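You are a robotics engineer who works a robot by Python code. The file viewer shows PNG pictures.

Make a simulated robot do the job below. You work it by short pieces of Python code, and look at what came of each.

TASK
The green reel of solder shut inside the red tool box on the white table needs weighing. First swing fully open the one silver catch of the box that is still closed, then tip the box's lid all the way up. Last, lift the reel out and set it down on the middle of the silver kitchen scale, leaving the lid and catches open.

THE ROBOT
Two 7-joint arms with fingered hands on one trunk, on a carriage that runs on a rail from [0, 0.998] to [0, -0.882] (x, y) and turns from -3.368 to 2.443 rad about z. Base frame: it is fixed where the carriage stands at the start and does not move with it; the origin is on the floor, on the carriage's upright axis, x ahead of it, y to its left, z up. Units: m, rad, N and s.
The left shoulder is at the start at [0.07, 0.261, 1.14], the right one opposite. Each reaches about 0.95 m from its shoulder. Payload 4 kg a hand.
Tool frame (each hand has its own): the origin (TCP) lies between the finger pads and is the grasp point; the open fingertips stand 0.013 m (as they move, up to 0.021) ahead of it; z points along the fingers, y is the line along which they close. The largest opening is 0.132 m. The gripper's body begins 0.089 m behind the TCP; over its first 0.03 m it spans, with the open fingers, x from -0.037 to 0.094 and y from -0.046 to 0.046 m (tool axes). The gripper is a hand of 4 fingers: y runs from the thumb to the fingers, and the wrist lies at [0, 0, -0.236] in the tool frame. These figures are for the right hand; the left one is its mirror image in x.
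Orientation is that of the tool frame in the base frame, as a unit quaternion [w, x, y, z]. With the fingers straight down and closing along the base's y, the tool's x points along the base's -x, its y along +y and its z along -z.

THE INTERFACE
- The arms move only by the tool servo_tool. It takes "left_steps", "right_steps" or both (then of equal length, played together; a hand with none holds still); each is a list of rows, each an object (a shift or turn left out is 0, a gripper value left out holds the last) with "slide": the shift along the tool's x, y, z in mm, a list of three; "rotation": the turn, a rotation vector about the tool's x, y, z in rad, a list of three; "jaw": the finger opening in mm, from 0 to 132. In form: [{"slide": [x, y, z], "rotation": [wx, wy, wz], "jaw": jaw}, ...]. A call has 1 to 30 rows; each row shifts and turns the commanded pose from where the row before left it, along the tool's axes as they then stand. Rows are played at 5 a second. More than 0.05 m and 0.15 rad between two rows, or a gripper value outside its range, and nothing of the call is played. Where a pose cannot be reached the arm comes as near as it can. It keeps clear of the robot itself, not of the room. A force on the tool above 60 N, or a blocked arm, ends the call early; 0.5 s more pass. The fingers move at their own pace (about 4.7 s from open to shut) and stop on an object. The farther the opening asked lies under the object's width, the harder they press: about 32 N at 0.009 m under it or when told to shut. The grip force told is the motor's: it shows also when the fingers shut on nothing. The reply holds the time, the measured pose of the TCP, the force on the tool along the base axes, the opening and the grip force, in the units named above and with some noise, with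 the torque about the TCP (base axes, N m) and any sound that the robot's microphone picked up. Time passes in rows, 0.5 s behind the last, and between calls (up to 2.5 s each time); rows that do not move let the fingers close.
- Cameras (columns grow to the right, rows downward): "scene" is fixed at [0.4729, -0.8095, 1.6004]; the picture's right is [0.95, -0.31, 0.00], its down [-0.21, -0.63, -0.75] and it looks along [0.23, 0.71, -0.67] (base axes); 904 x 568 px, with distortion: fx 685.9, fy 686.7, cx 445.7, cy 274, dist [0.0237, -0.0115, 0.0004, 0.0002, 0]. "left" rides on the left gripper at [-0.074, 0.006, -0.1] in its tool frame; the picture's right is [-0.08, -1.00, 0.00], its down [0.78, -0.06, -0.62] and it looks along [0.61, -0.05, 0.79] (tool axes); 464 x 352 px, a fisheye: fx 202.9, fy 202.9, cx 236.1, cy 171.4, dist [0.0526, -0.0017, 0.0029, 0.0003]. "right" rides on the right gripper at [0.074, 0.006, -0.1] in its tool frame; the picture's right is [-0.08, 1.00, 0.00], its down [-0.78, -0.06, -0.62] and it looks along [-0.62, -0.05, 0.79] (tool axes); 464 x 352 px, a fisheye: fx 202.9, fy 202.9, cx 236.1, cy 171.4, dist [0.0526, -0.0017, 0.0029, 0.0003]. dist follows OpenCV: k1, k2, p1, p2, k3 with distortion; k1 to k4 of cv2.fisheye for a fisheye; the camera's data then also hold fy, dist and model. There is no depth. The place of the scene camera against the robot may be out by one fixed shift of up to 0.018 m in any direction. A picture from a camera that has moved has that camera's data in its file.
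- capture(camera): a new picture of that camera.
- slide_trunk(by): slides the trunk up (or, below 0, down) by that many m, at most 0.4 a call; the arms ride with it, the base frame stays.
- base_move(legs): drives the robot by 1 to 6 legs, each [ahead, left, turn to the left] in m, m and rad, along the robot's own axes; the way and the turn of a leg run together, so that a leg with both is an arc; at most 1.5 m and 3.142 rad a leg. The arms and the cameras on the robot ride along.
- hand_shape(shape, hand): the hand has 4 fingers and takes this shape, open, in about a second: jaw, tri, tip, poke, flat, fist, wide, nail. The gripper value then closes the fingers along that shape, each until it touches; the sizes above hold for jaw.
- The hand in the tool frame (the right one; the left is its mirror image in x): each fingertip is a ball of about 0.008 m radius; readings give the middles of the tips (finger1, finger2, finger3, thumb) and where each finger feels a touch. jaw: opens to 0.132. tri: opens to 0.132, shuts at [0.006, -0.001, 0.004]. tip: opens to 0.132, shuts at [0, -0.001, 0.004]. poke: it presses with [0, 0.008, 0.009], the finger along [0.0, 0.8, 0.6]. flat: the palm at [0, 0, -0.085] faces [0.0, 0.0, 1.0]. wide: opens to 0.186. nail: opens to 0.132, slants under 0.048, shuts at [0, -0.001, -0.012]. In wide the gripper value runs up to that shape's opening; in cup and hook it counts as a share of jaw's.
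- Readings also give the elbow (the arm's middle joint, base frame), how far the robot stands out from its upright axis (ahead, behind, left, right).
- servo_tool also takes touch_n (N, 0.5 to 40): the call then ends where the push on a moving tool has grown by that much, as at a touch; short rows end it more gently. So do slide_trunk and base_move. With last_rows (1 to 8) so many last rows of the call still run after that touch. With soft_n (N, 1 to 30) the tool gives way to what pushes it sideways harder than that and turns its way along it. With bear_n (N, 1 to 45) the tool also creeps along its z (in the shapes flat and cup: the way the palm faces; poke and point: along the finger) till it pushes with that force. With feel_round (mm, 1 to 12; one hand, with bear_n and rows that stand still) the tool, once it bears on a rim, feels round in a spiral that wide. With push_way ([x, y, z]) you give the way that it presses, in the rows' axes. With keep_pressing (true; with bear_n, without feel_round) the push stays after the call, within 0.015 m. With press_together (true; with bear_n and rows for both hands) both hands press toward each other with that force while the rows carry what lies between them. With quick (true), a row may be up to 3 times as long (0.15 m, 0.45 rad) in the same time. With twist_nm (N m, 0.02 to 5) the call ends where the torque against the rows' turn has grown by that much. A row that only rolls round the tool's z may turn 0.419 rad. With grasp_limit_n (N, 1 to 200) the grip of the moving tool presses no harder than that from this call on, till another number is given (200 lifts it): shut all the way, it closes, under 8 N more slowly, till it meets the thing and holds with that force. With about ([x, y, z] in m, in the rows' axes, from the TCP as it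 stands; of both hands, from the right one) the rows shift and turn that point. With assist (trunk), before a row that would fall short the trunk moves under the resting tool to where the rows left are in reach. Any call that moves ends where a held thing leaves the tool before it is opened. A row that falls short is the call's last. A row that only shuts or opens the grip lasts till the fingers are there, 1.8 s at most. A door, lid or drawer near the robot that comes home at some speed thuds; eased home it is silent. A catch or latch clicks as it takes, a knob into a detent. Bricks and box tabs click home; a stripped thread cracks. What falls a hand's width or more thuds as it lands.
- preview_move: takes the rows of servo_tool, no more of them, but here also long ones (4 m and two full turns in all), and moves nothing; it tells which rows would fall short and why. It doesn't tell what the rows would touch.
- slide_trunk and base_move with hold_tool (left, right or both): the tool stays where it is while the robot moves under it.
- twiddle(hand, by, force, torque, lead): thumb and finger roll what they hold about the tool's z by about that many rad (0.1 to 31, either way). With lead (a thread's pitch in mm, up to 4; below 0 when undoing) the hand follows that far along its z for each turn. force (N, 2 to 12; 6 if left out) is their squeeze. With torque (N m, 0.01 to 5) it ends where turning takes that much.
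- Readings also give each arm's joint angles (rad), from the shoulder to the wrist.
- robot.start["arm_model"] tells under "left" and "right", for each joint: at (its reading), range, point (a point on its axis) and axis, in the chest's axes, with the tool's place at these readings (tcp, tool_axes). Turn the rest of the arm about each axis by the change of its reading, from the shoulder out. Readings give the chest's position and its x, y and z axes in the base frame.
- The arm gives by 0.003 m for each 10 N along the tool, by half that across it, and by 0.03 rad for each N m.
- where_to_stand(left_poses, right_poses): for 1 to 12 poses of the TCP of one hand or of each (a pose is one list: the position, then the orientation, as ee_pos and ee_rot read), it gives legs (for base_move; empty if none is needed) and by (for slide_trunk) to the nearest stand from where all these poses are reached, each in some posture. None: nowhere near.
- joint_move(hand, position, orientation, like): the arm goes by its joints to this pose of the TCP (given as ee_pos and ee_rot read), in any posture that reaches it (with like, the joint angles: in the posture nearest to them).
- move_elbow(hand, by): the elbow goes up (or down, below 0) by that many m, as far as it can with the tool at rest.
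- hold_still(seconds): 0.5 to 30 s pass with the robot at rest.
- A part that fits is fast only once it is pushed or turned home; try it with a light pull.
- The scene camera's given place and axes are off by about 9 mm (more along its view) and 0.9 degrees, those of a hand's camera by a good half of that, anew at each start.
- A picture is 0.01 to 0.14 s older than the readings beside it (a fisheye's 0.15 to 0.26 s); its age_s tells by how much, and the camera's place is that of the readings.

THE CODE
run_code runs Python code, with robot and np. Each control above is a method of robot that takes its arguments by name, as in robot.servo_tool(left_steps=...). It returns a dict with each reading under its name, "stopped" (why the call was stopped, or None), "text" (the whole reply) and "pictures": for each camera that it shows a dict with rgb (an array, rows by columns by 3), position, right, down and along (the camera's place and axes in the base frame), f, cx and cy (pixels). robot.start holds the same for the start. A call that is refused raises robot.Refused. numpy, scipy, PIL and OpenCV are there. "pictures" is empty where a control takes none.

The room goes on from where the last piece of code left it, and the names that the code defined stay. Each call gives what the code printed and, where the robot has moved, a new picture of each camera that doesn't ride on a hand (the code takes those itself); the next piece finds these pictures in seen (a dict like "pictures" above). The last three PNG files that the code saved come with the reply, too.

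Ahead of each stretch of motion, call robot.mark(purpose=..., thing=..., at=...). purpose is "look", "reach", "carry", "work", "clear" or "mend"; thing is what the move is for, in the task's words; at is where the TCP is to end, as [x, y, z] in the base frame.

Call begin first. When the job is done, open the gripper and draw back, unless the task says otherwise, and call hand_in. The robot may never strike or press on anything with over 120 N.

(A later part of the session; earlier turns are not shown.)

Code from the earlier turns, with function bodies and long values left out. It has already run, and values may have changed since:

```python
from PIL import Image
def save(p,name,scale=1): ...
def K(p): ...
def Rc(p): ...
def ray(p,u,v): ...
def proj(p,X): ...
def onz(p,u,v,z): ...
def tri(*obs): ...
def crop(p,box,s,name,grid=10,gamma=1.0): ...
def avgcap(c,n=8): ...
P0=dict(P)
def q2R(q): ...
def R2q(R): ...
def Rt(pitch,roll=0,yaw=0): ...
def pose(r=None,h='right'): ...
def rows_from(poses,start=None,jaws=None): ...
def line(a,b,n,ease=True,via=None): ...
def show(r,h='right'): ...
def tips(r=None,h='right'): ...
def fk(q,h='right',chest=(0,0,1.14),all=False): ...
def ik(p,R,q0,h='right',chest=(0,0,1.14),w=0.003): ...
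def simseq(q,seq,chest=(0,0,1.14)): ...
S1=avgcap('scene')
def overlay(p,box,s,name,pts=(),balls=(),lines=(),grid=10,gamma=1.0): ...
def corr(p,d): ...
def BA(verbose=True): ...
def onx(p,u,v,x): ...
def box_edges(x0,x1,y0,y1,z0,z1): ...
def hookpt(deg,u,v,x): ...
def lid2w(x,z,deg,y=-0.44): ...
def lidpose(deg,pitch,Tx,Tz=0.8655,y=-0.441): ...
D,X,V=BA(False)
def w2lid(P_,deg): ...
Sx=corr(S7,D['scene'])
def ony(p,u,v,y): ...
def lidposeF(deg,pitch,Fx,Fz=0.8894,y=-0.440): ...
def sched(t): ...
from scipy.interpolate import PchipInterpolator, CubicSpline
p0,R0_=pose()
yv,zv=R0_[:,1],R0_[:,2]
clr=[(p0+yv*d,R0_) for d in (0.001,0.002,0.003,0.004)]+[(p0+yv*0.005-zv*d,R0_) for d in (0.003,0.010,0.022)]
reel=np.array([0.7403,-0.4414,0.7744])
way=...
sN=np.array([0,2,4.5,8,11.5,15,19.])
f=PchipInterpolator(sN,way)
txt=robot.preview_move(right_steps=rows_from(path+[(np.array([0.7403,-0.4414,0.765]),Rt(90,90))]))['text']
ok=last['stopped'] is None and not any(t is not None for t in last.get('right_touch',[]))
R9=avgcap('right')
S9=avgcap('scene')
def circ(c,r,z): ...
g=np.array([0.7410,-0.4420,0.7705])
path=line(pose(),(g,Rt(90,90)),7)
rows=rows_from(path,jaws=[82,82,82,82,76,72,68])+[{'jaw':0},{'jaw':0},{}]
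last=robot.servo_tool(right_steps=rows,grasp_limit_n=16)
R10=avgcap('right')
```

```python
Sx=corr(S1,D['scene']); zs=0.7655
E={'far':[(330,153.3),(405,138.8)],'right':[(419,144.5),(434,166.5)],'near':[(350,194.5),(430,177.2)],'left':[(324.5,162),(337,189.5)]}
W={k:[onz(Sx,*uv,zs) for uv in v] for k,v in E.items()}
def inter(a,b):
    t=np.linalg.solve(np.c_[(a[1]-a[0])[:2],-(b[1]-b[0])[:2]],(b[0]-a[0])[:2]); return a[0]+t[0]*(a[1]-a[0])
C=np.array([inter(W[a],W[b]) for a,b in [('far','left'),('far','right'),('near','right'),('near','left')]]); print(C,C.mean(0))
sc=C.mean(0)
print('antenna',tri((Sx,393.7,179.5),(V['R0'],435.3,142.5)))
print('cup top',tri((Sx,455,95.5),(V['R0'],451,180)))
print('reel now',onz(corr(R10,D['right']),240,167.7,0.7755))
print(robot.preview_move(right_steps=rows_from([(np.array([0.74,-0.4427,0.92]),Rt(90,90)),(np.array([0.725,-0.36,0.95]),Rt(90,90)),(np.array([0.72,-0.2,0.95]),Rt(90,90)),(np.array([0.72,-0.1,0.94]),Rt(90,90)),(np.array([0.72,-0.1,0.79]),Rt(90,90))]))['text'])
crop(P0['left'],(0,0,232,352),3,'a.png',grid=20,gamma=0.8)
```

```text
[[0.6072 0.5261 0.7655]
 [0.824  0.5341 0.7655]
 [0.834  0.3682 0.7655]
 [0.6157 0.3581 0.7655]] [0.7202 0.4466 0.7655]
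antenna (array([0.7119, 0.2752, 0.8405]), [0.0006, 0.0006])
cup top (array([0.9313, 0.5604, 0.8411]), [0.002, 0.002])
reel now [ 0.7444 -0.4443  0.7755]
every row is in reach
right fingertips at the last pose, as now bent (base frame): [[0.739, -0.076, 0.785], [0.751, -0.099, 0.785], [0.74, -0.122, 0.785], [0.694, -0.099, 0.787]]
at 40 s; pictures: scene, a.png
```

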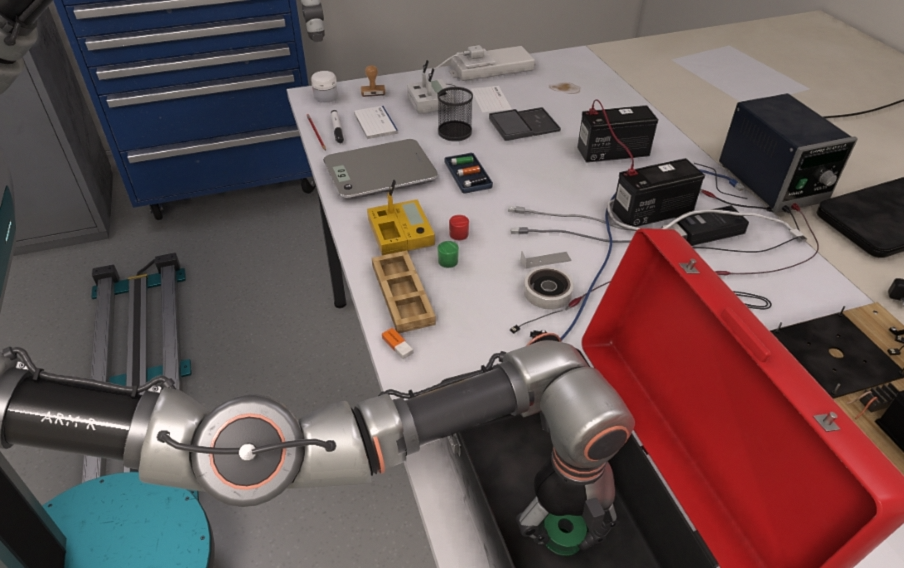

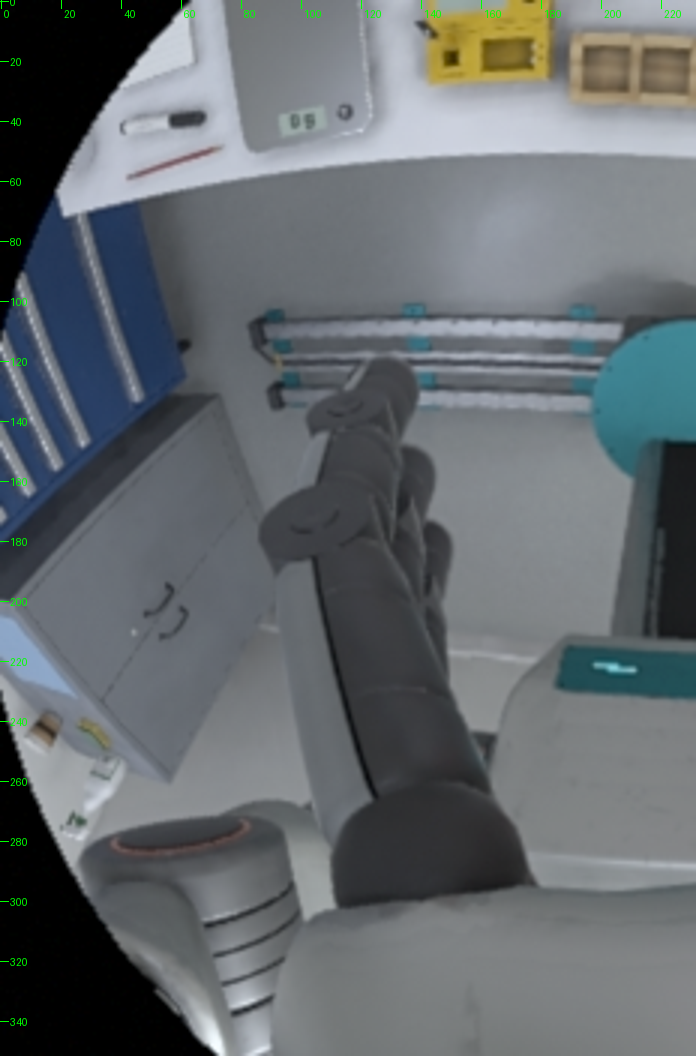

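```python
print('cabinets',onz(Sx,157,218,0),onz(Sx,108,238,0))
p0,R0_=pose()
way=np.array([p0,p0+[0,0,0.022],[0.739,-0.441,0.87],[0.732,-0.42,0.925],[0.723,-0.36,0.945],[0.718,-0.29,0.945]])
f=PchipInterpolator([0,2.5,6.5,9.5,12.5,17],way)
path=[(f(s),Rt(90,90)) for s in range(1,18)]
robot.mark(purpose='carry',thing='green reel of solder',at=[0.718,0.448,0.788])
last=robot.servo_tool(right_steps=rows_from(path)); show(last); print(last['text'].split('chest axes')[1])
R11=avgcap('right'); r11=last
overlay(corr(R11,D['right']),(60,0,420,320),3,'a.png',balls=tips(),gamma=0.7,grid=20)
```

```text
cabinets [0.0619 1.5096 0.    ] [-0.1096  1.4401  0.    ]
stopped: None t 44.2
  right_ee_pos [0.7196, -0.286, 0.9439]
  right_ee_rot [0.0, 0.707, 0.707, -0.003]
  right_ft_force [-0.2, 0.0, -1.2]
  right_moment [0.0, 0.02, -0.03]
  right_width 0.0346
  right_gripper_force 16.3
  right_shape jaw
  right_fingertips [[0.0229, 0.0174, 0.0045], [0.0, 0.0296, 0.0057], [-0.0233, 0.0184, 0.0052], [0.0001, -0.0274, 0.0027]]
  right_touch [[0.0178, 0.0157, -0.0001], [-0.0004, 0.0254, 0.0015], [-0.0177, 0.0168, 0.0005], [-0.0004, -0.0223, -0.0018]]
  right_joint angles [1.395, 0.48, -1.107, 1.222, 1.283, -1.873, 0.663]
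  right_elbow [0.4095, -0.4062, 1.0894]
  right joints allow a turn about the tool's z of [2.269, -3.665]
  robot x, y, heading [0.0018, 0.0048, -0.0]
  chest position [0.0004, -0.0004, 1.1385]
: [[1.0, 0.0, 0.0], [0.0, 1.0, -0.0001], [0.0, 0.0001, 1.0]]
at 44 s; pictures: scene, a.png
```

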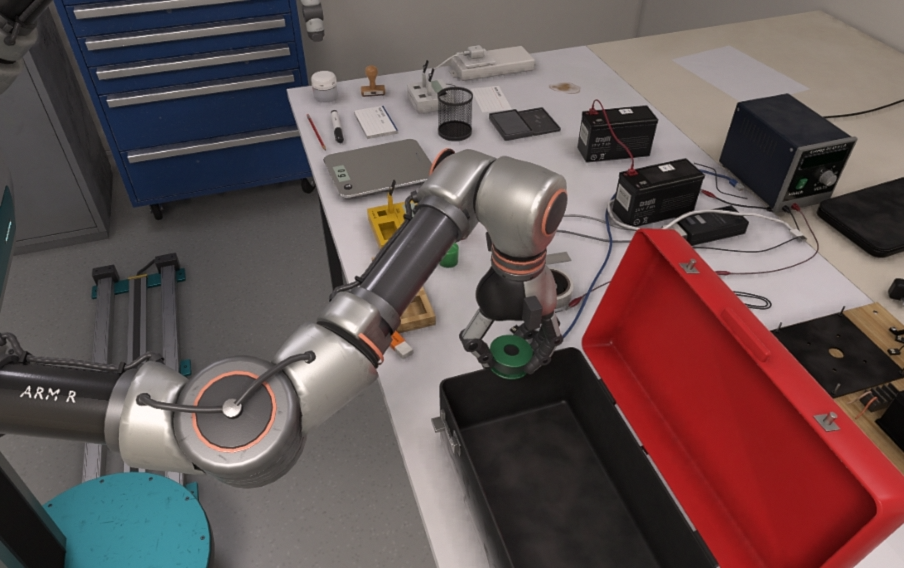

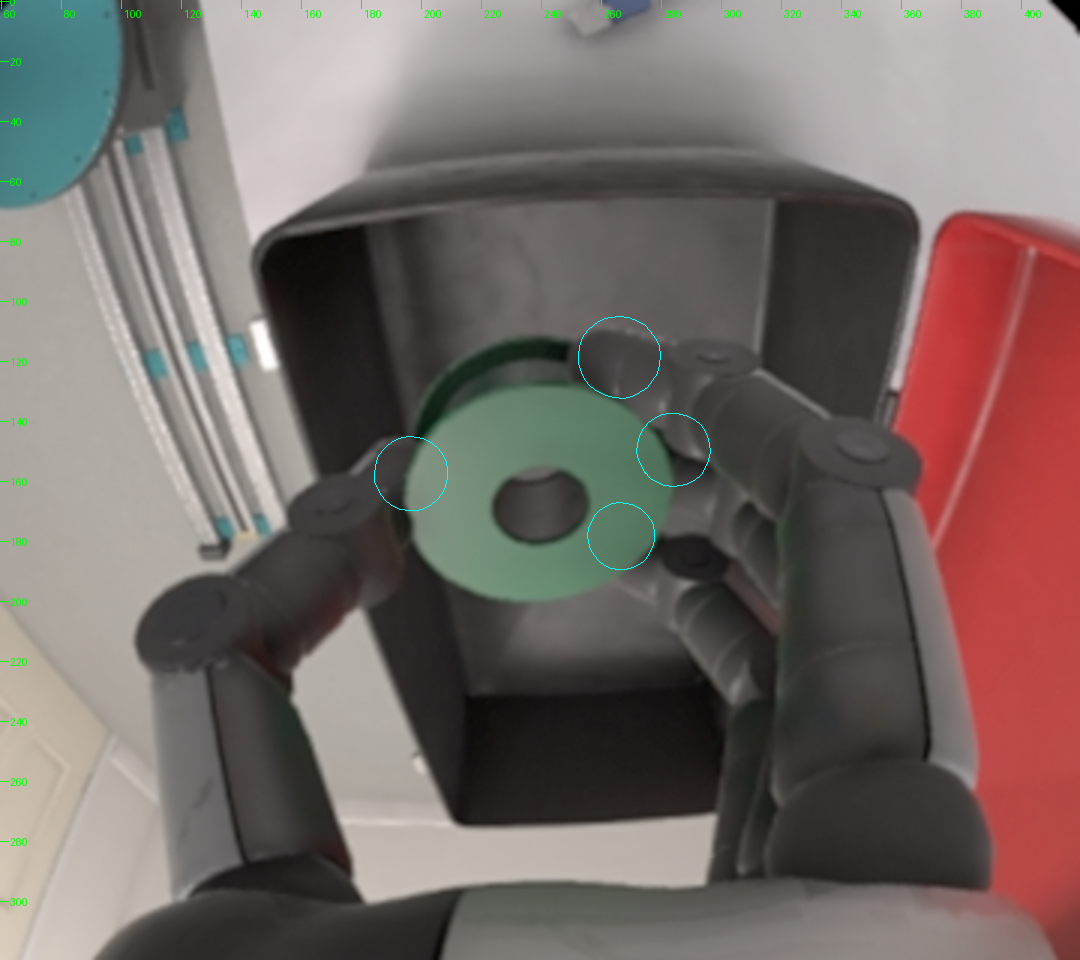

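```python
robot.mark(purpose='carry',thing='green reel of solder',at=[0.718,0.448,0.788])
last=robot.base_move(legs=[[0,0.715,0]]); show(last); print(last['text'].split('chest axes')[1])
R12=avgcap('right'); S12=avgcap('scene'); L12=avgcap('left'); r12=last
Cl=[list(C)+[C[0]]]
overlay(corr(R12,D['right']),(60,0,420,240),3,'a.png',balls=tips(),gamma=0.8,grid=20,lines=Cl,pts=[sc,X['btn'],X['disp']])
overlay(corr(S12,D['scene']),(290,10,480,220),5,'b.png',balls=tips(),gamma=0.8,lines=Cl,pts=[sc])
overlay(corr(L12,D['left']),(230,0,400,90),7,'c.png',gamma=0.8,lines=Cl,pts=[sc,X['btn'],X['disp']])
```

```text
stopped: None t 48.2
  right_ee_pos [0.7133, 0.391, 0.9441]
  right_ee_rot [-0.002, 0.713, 0.701, -0.001]
  right_ft_force [0.1, -1.0, -0.7]
  right_moment [-0.01, 0.01, 0.01]
  right_width 0.034
  right_gripper_force 16.4
  right_shape jaw
  right_fingertips [[0.0237, 0.0166, 0.0037], [0.0, 0.0296, 0.0057], [-0.023, 0.0175, 0.0052], [0.0004, -0.0286, 0.0032]]
  right_touch [[0.0186, 0.0159, -0.0006], [0.0, 0.024, 0.0018], [-0.018, 0.0166, -0.0003], [-0.0008, -0.0235, -0.0031]]
  right_joint angles [1.393, 0.48, -1.105, 1.222, 1.283, -1.873, 0.66]
  right_elbow [0.4024, 0.2765, 1.0907]
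  robot x, y, heading [-0.0036, 0.6924, -0.025]
  chest position [-0.0007, 0.6934, 1.1382]
: [[0.9998, -0.0183, 0.0], [0.0183, 0.9998, 0.0008], [0.0, -0.0008, 1.0]]
at 48 s; pictures: scene, a.png, b.png, c.png
```

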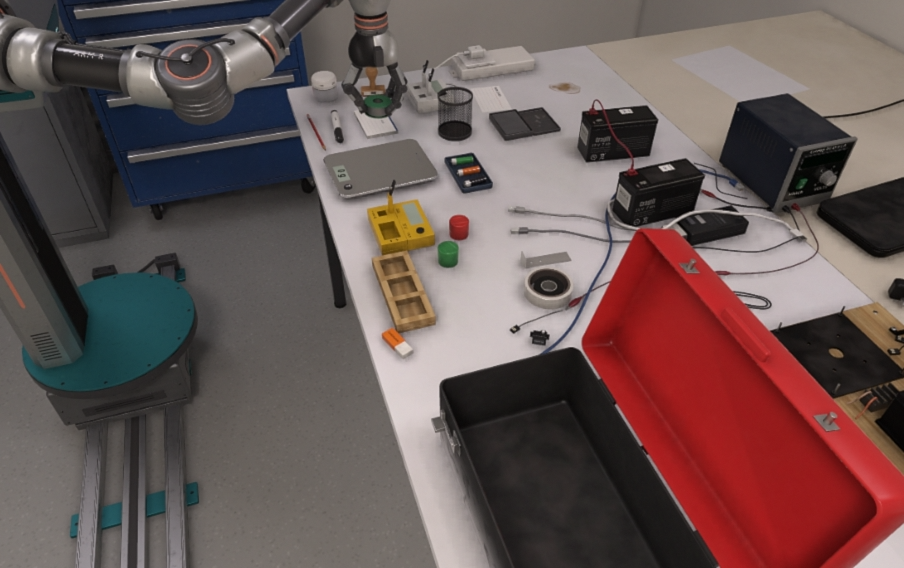

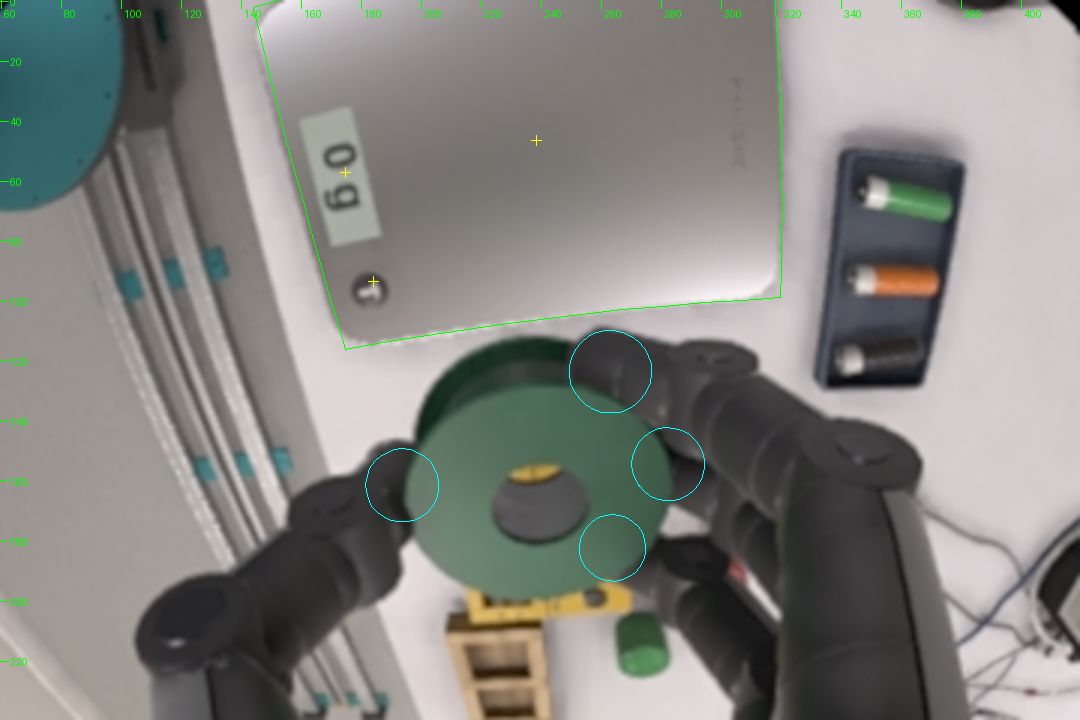

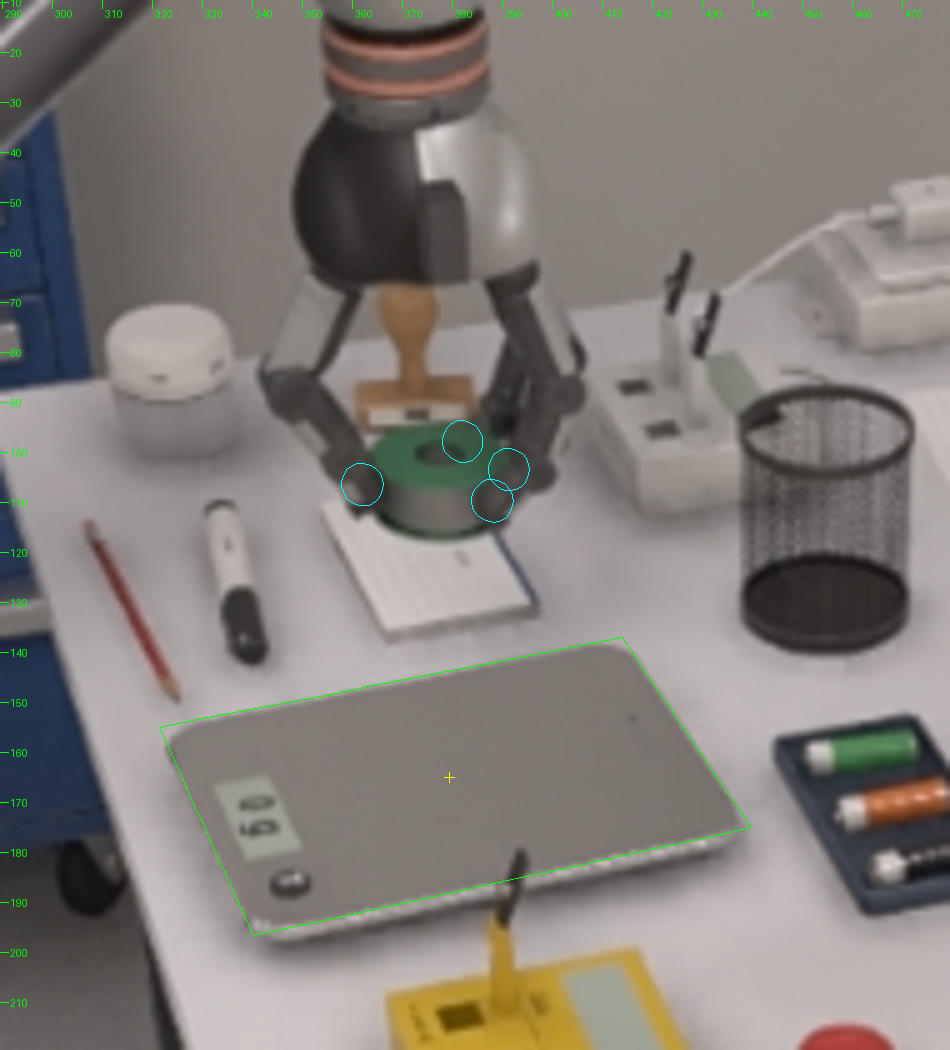

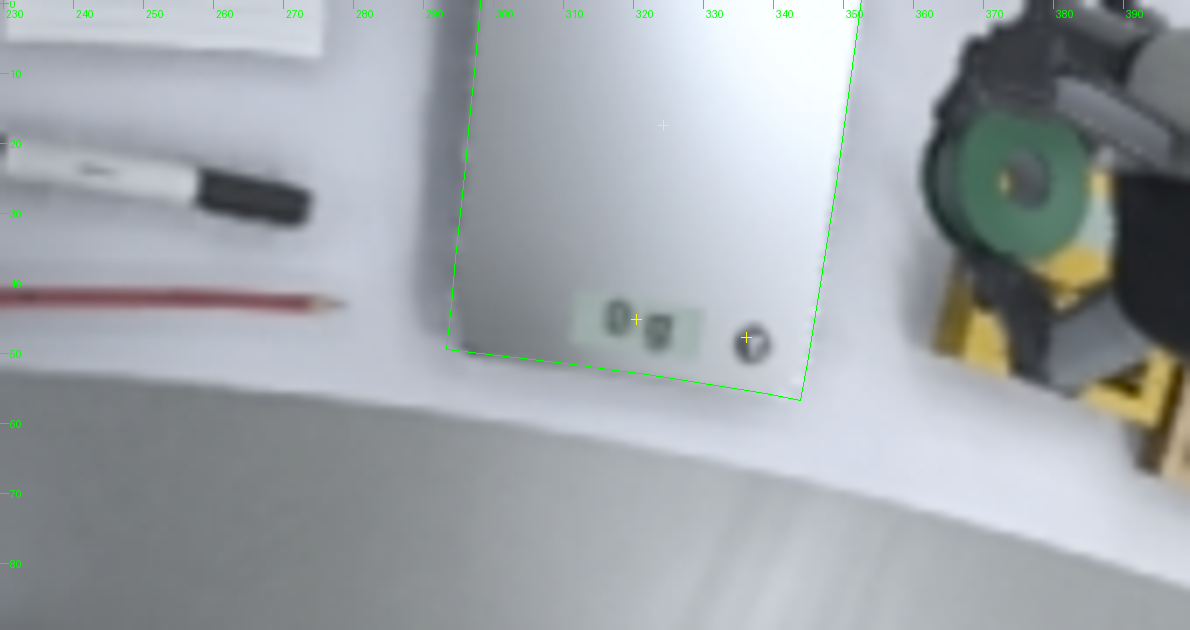

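```python
print('btn',tri((corr(S12,D['scene']),347.4,186),(corr(R12,D['right']),182.7,96.3),(corr(L12,D['left']),336.9,48.7)))
print('disp',tri((corr(S12,D['scene']),341.2,172.9),(corr(R12,D['right']),173.3,58.7),(corr(L12,D['left']),320.6,46)))
p0,R0_=pose(); Rp=Rt(90,91)
tg=np.array([0.7170,0.4450,0.801])
path=line((p0,R0_),(tg,Rp),11,via=[0.717,0.445,0.89])
robot.mark(purpose='carry',thing='green reel of solder',at=[0.717,0.445,0.788])
last=robot.servo_tool(right_steps=rows_from(path)); print(last['stopped'],pose()[0])
if last['stopped'] is None:
    path=line(pose(),(np.array([0.717,0.445,0.780]),Rp),13,ease=False)
    last=robot.servo_tool(right_steps=rows_from(path),touch_n=2.5)
show(last); print(last['text'].split('chest axes')[1])
R13=avgcap('right'); S13=avgcap('scene'); r13=last
overlay(corr(R13,D['right']),(40,0,440,280),3,'a.png',gamma=0.8,grid=20,lines=Cl,pts=[sc])
overlay(corr(S13,D['scene']),(300,90,470,220),6,'b.png',gamma=0.8,lines=Cl,pts=[sc])
```

```text
btn (array([0.6359, 0.3879, 0.7675]), [0.0012, 0.0008, 0.001])
disp (array([0.6333, 0.4424, 0.7659]), [0.0017, 0.0009, 0.001])
None [0.718  0.4483 0.7988]
stopped: stopped in row 13 (right hand): the force on the tool changed by as much as was asked; the commanded pose now lies on the row's line, as far along as the tool got t 54.0
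  right_ee_pos [0.7151, 0.443, 0.7857]
  right_ee_rot [0.001, 0.714, 0.7, 0.0]
  right_ft_force [0.1, 0.2, 0.5]
  right_moment [0.0, -0.07, 0.0]
  right_width 0.0336
  right_gripper_force 15.7
  right_shape jaw
  right_fingertips [[0.0237, 0.0166, 0.0037], [-0.0001, 0.0294, 0.005], [-0.023, 0.0175, 0.0052], [0.0004, -0.0288, 0.0021]]
  right_touch [[0.0178, 0.0164, 0.0004], [0.0001, 0.023, 0.0027], [-0.0182, 0.0161, 0.0017], [-0.0006, -0.0242, -0.0025]]
  right_joint angles [1.222, 0.401, -1.262, 1.154, 1.21, -1.588, 0.698]
  right_elbow [0.3978, 0.3081, 1.0257]
  right joints allow a turn about the tool's z of [2.967, -3.665]
  robot x, y, heading [-0.0036, 0.6928, -0.025]
  chest position [-0.0007, 0.6957, 1.1385]
: [[0.9998, -0.0182, 0.0001], [0.0182, 0.9998, 0.0], [-0.0001, 0.0, 1.0]]
stopped in row 13 (right hand): the force on the tool changed by as much as was asked; the commanded pose now lies on the row's line, as far along as the tool got
at 54 s; pictures: scene, a.png, b.png
```

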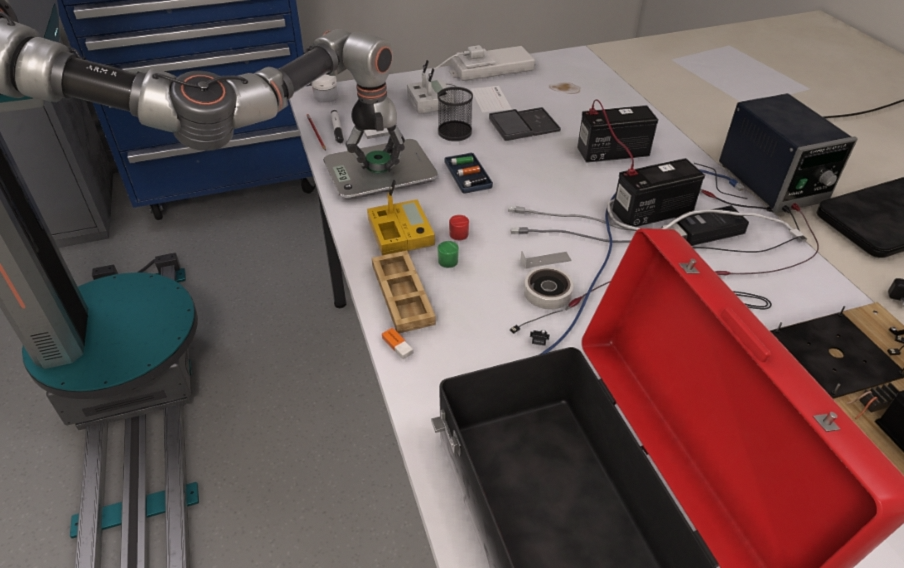

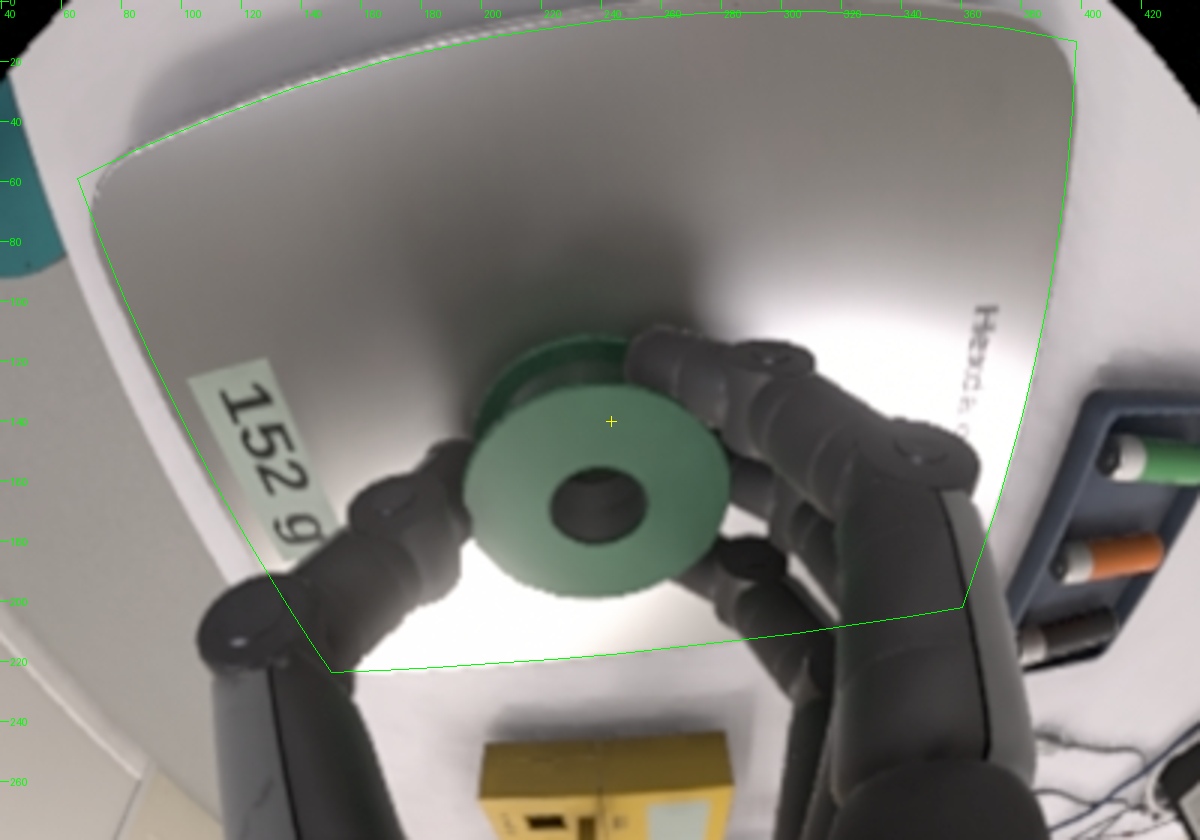

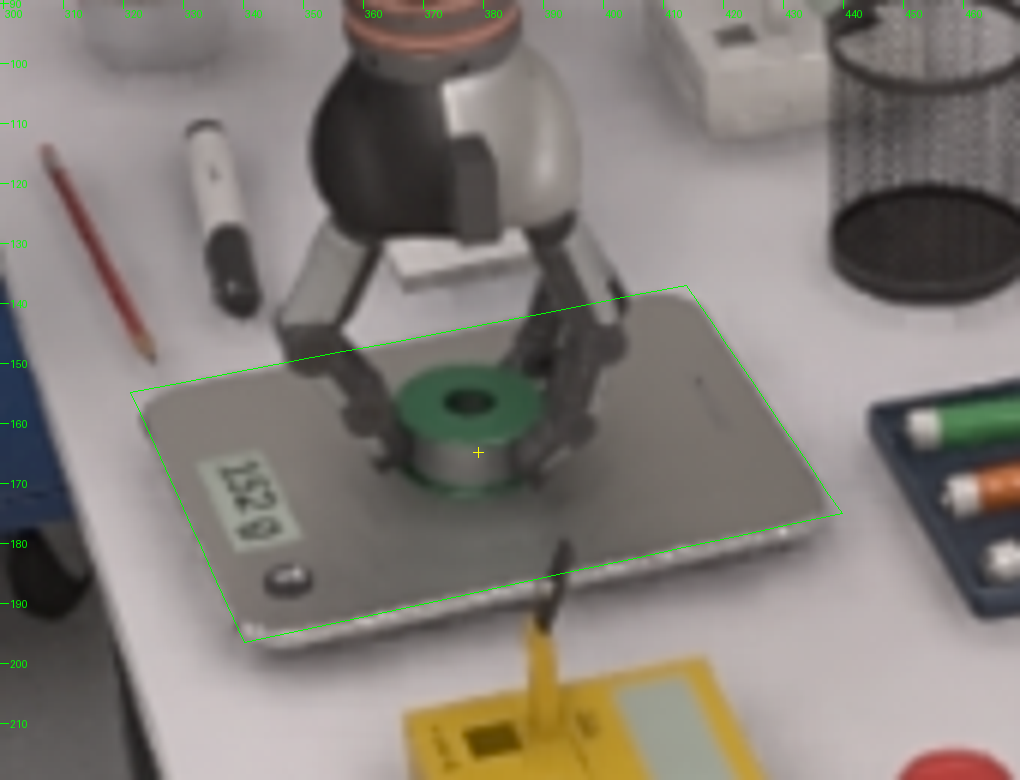

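```python
end=np.array([0.665,0.443,0.96])
robot.mark(purpose='clear',thing='green reel of solder',at=end.tolist())
last=robot.servo_tool(right_steps=[{'jaw':82}]); show(last)
if last['right_width']>0.07 and not any(t is not None for t in last.get('right_touch',[])):
    p0,R0_=pose()
    rows=rows_from(line((p0,R0_),(end,Rt(82,91)),10,via=p0+[0,0,0.13]))
    print(robot.preview_move(right_steps=rows)['text'])
    last=robot.servo_tool(right_steps=rows); show(last); print(last['text'].split('chest axes')[1])
R14=avgcap('right'); S14=avgcap('scene')
overlay(corr(R14,D['right']),(100,0,440,200),3,'a.png',gamma=0.8,grid=20,lines=Cl,pts=[sc])
overlay(corr(S14,D['scene']),(300,90,470,220),6,'b.png',gamma=0.8,lines=Cl+[circ(sc,.0274,.7655),circ(sc,.0274,.79)])
d=np.abs(S14['rgb'].astype(int)-S1['rgb'].astype(int)).max(2); Image.fromarray(np.clip(d*4,0,255).astype(np.uint8)).save('c.png')
```

```text
stopped: None t 55.6
  right_ee_pos [0.7151, 0.4432, 0.7858]
  right_ee_rot [0.001, 0.714, 0.7, -0.001]
  right_ft_force [-0.8, 0.3, -0.6]
  right_mean force [0.02, 0.14, 0.03]
  right_moment [-0.04, -0.03, 0.05]
  right_width 0.0817
  right_gripper_force 0.2
  right_shape jaw
  right_fingertips [[0.023, 0.0492, 0.005], [-0.0005, 0.0502, 0.0055], [-0.0228, 0.048, 0.0045], [-0.0006, -0.0506, 0.0043]]
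  right_joint angles [1.223, 0.4, -1.262, 1.152, 1.211, -1.588, 0.698]
  right_elbow [0.3976, 0.3057, 1.0252]
  right joints allow a turn about the tool's z of [2.967, -3.665]
  robot x, y, heading [-0.0036, 0.6928, -0.025]
  chest position [-0.0006, 0.6957, 1.1385]
every row is in reach
right fingertips at the last pose, as now bent (base frame): [[0.715, 0.464, 0.961], [0.716, 0.441, 0.961], [0.714, 0.418, 0.961], [0.616, 0.443, 0.949]]
stopped: None t 58.0
  right_ee_pos [0.6651, 0.4422, 0.96]
  right_ee_rot [0.046, 0.713, 0.698, 0.051]
  right_ft_force [-0.2, 0.0, 0.2]
  right_moment [0.0, 0.02, -0.02]
  right_width 0.0816
  right_gripper_force 0.0
  right_shape jaw
  right_fingertips [[0.023, 0.0492, 0.005], [-0.0005, 0.0502, 0.0055], [-0.0226, 0.0485, 0.0047], [-0.0006, -0.0506, 0.0043]]
  right_joint angles [1.401, 0.623, -1.192, 1.665, 1.34, -1.778, 0.97]
  right_elbow [0.3778, 0.2336, 1.0976]
  right joints allow a turn about the tool's z of [2.094, -3.84]
  robot x, y, heading [-0.0036, 0.6928, -0.025]
  chest position [-0.0009, 0.6958, 1.1387]
: [[0.9998, -0.0181, 0.0002], [0.0181, 0.9998, -0.0001], [-0.0002, 0.0001, 1.0]]
at 58 s; pictures: scene, a.png, b.png, c.png
```

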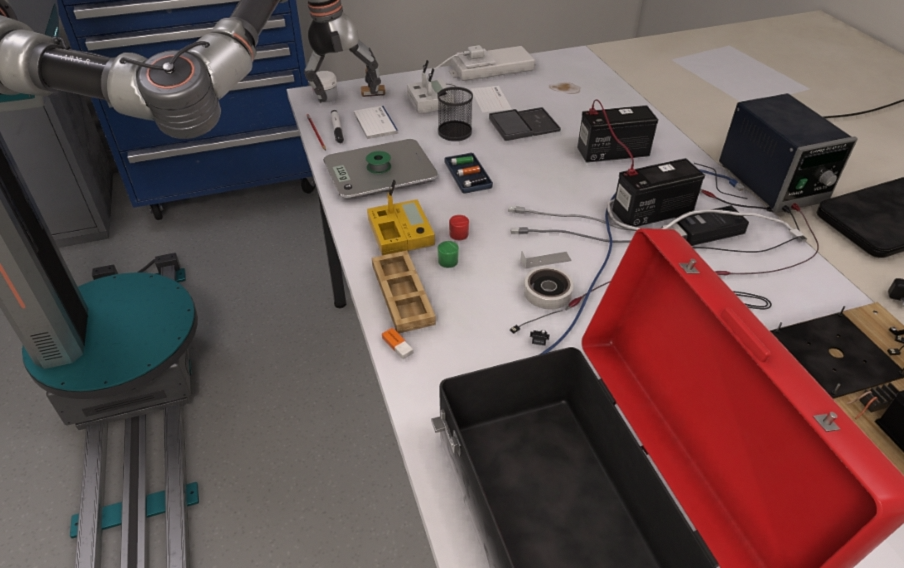

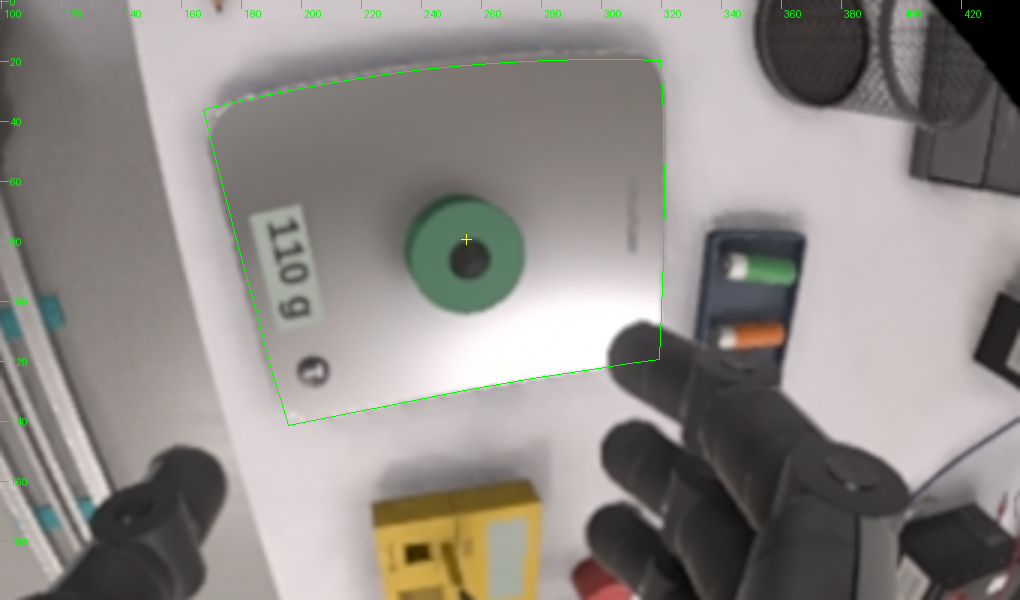

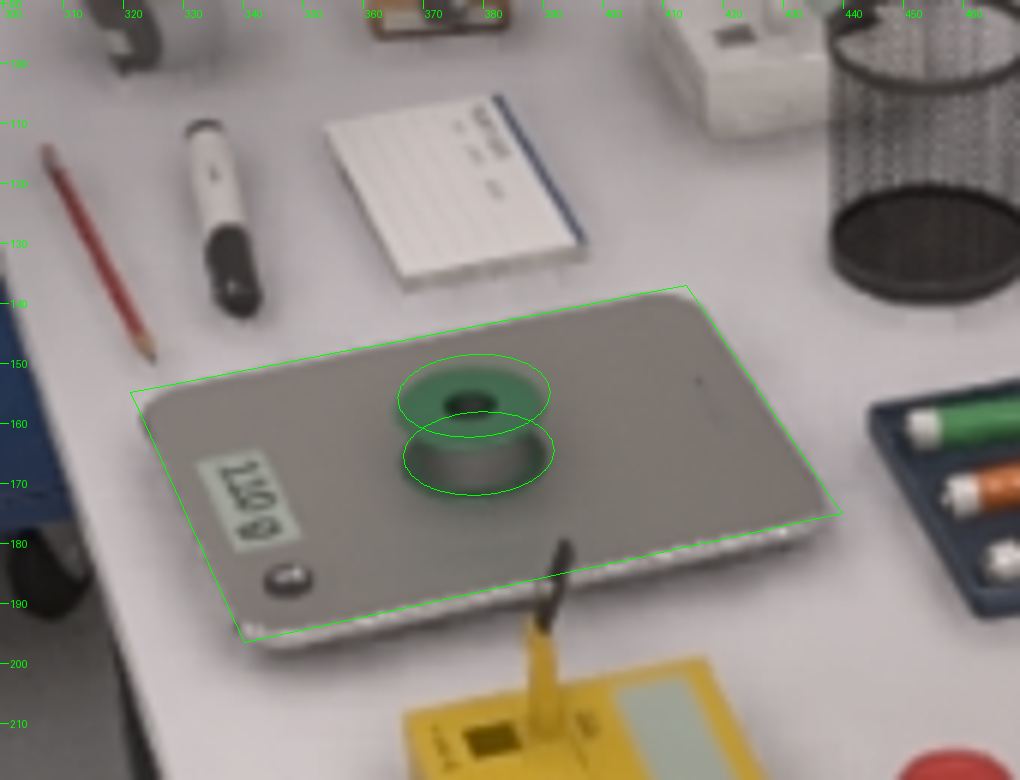

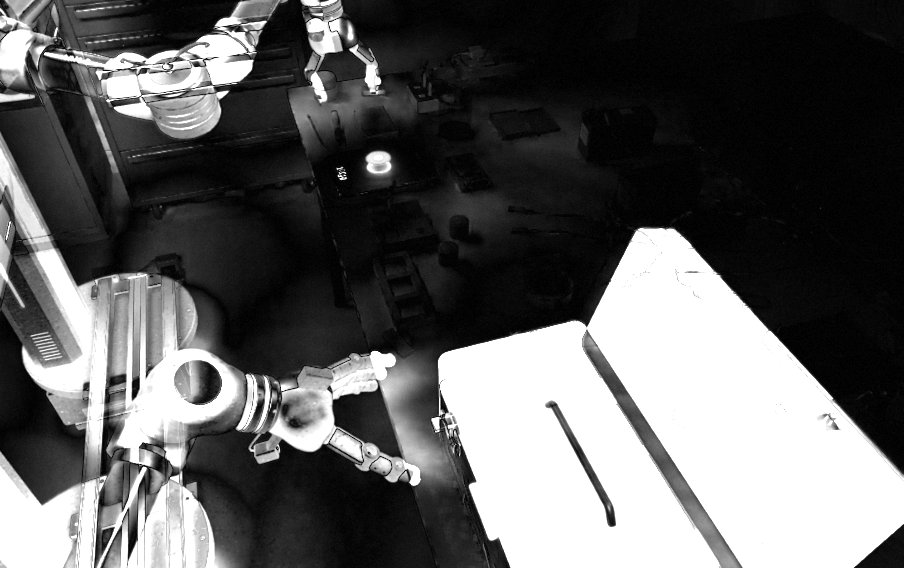

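Request:
hand_in()

```text
Handed in.
```

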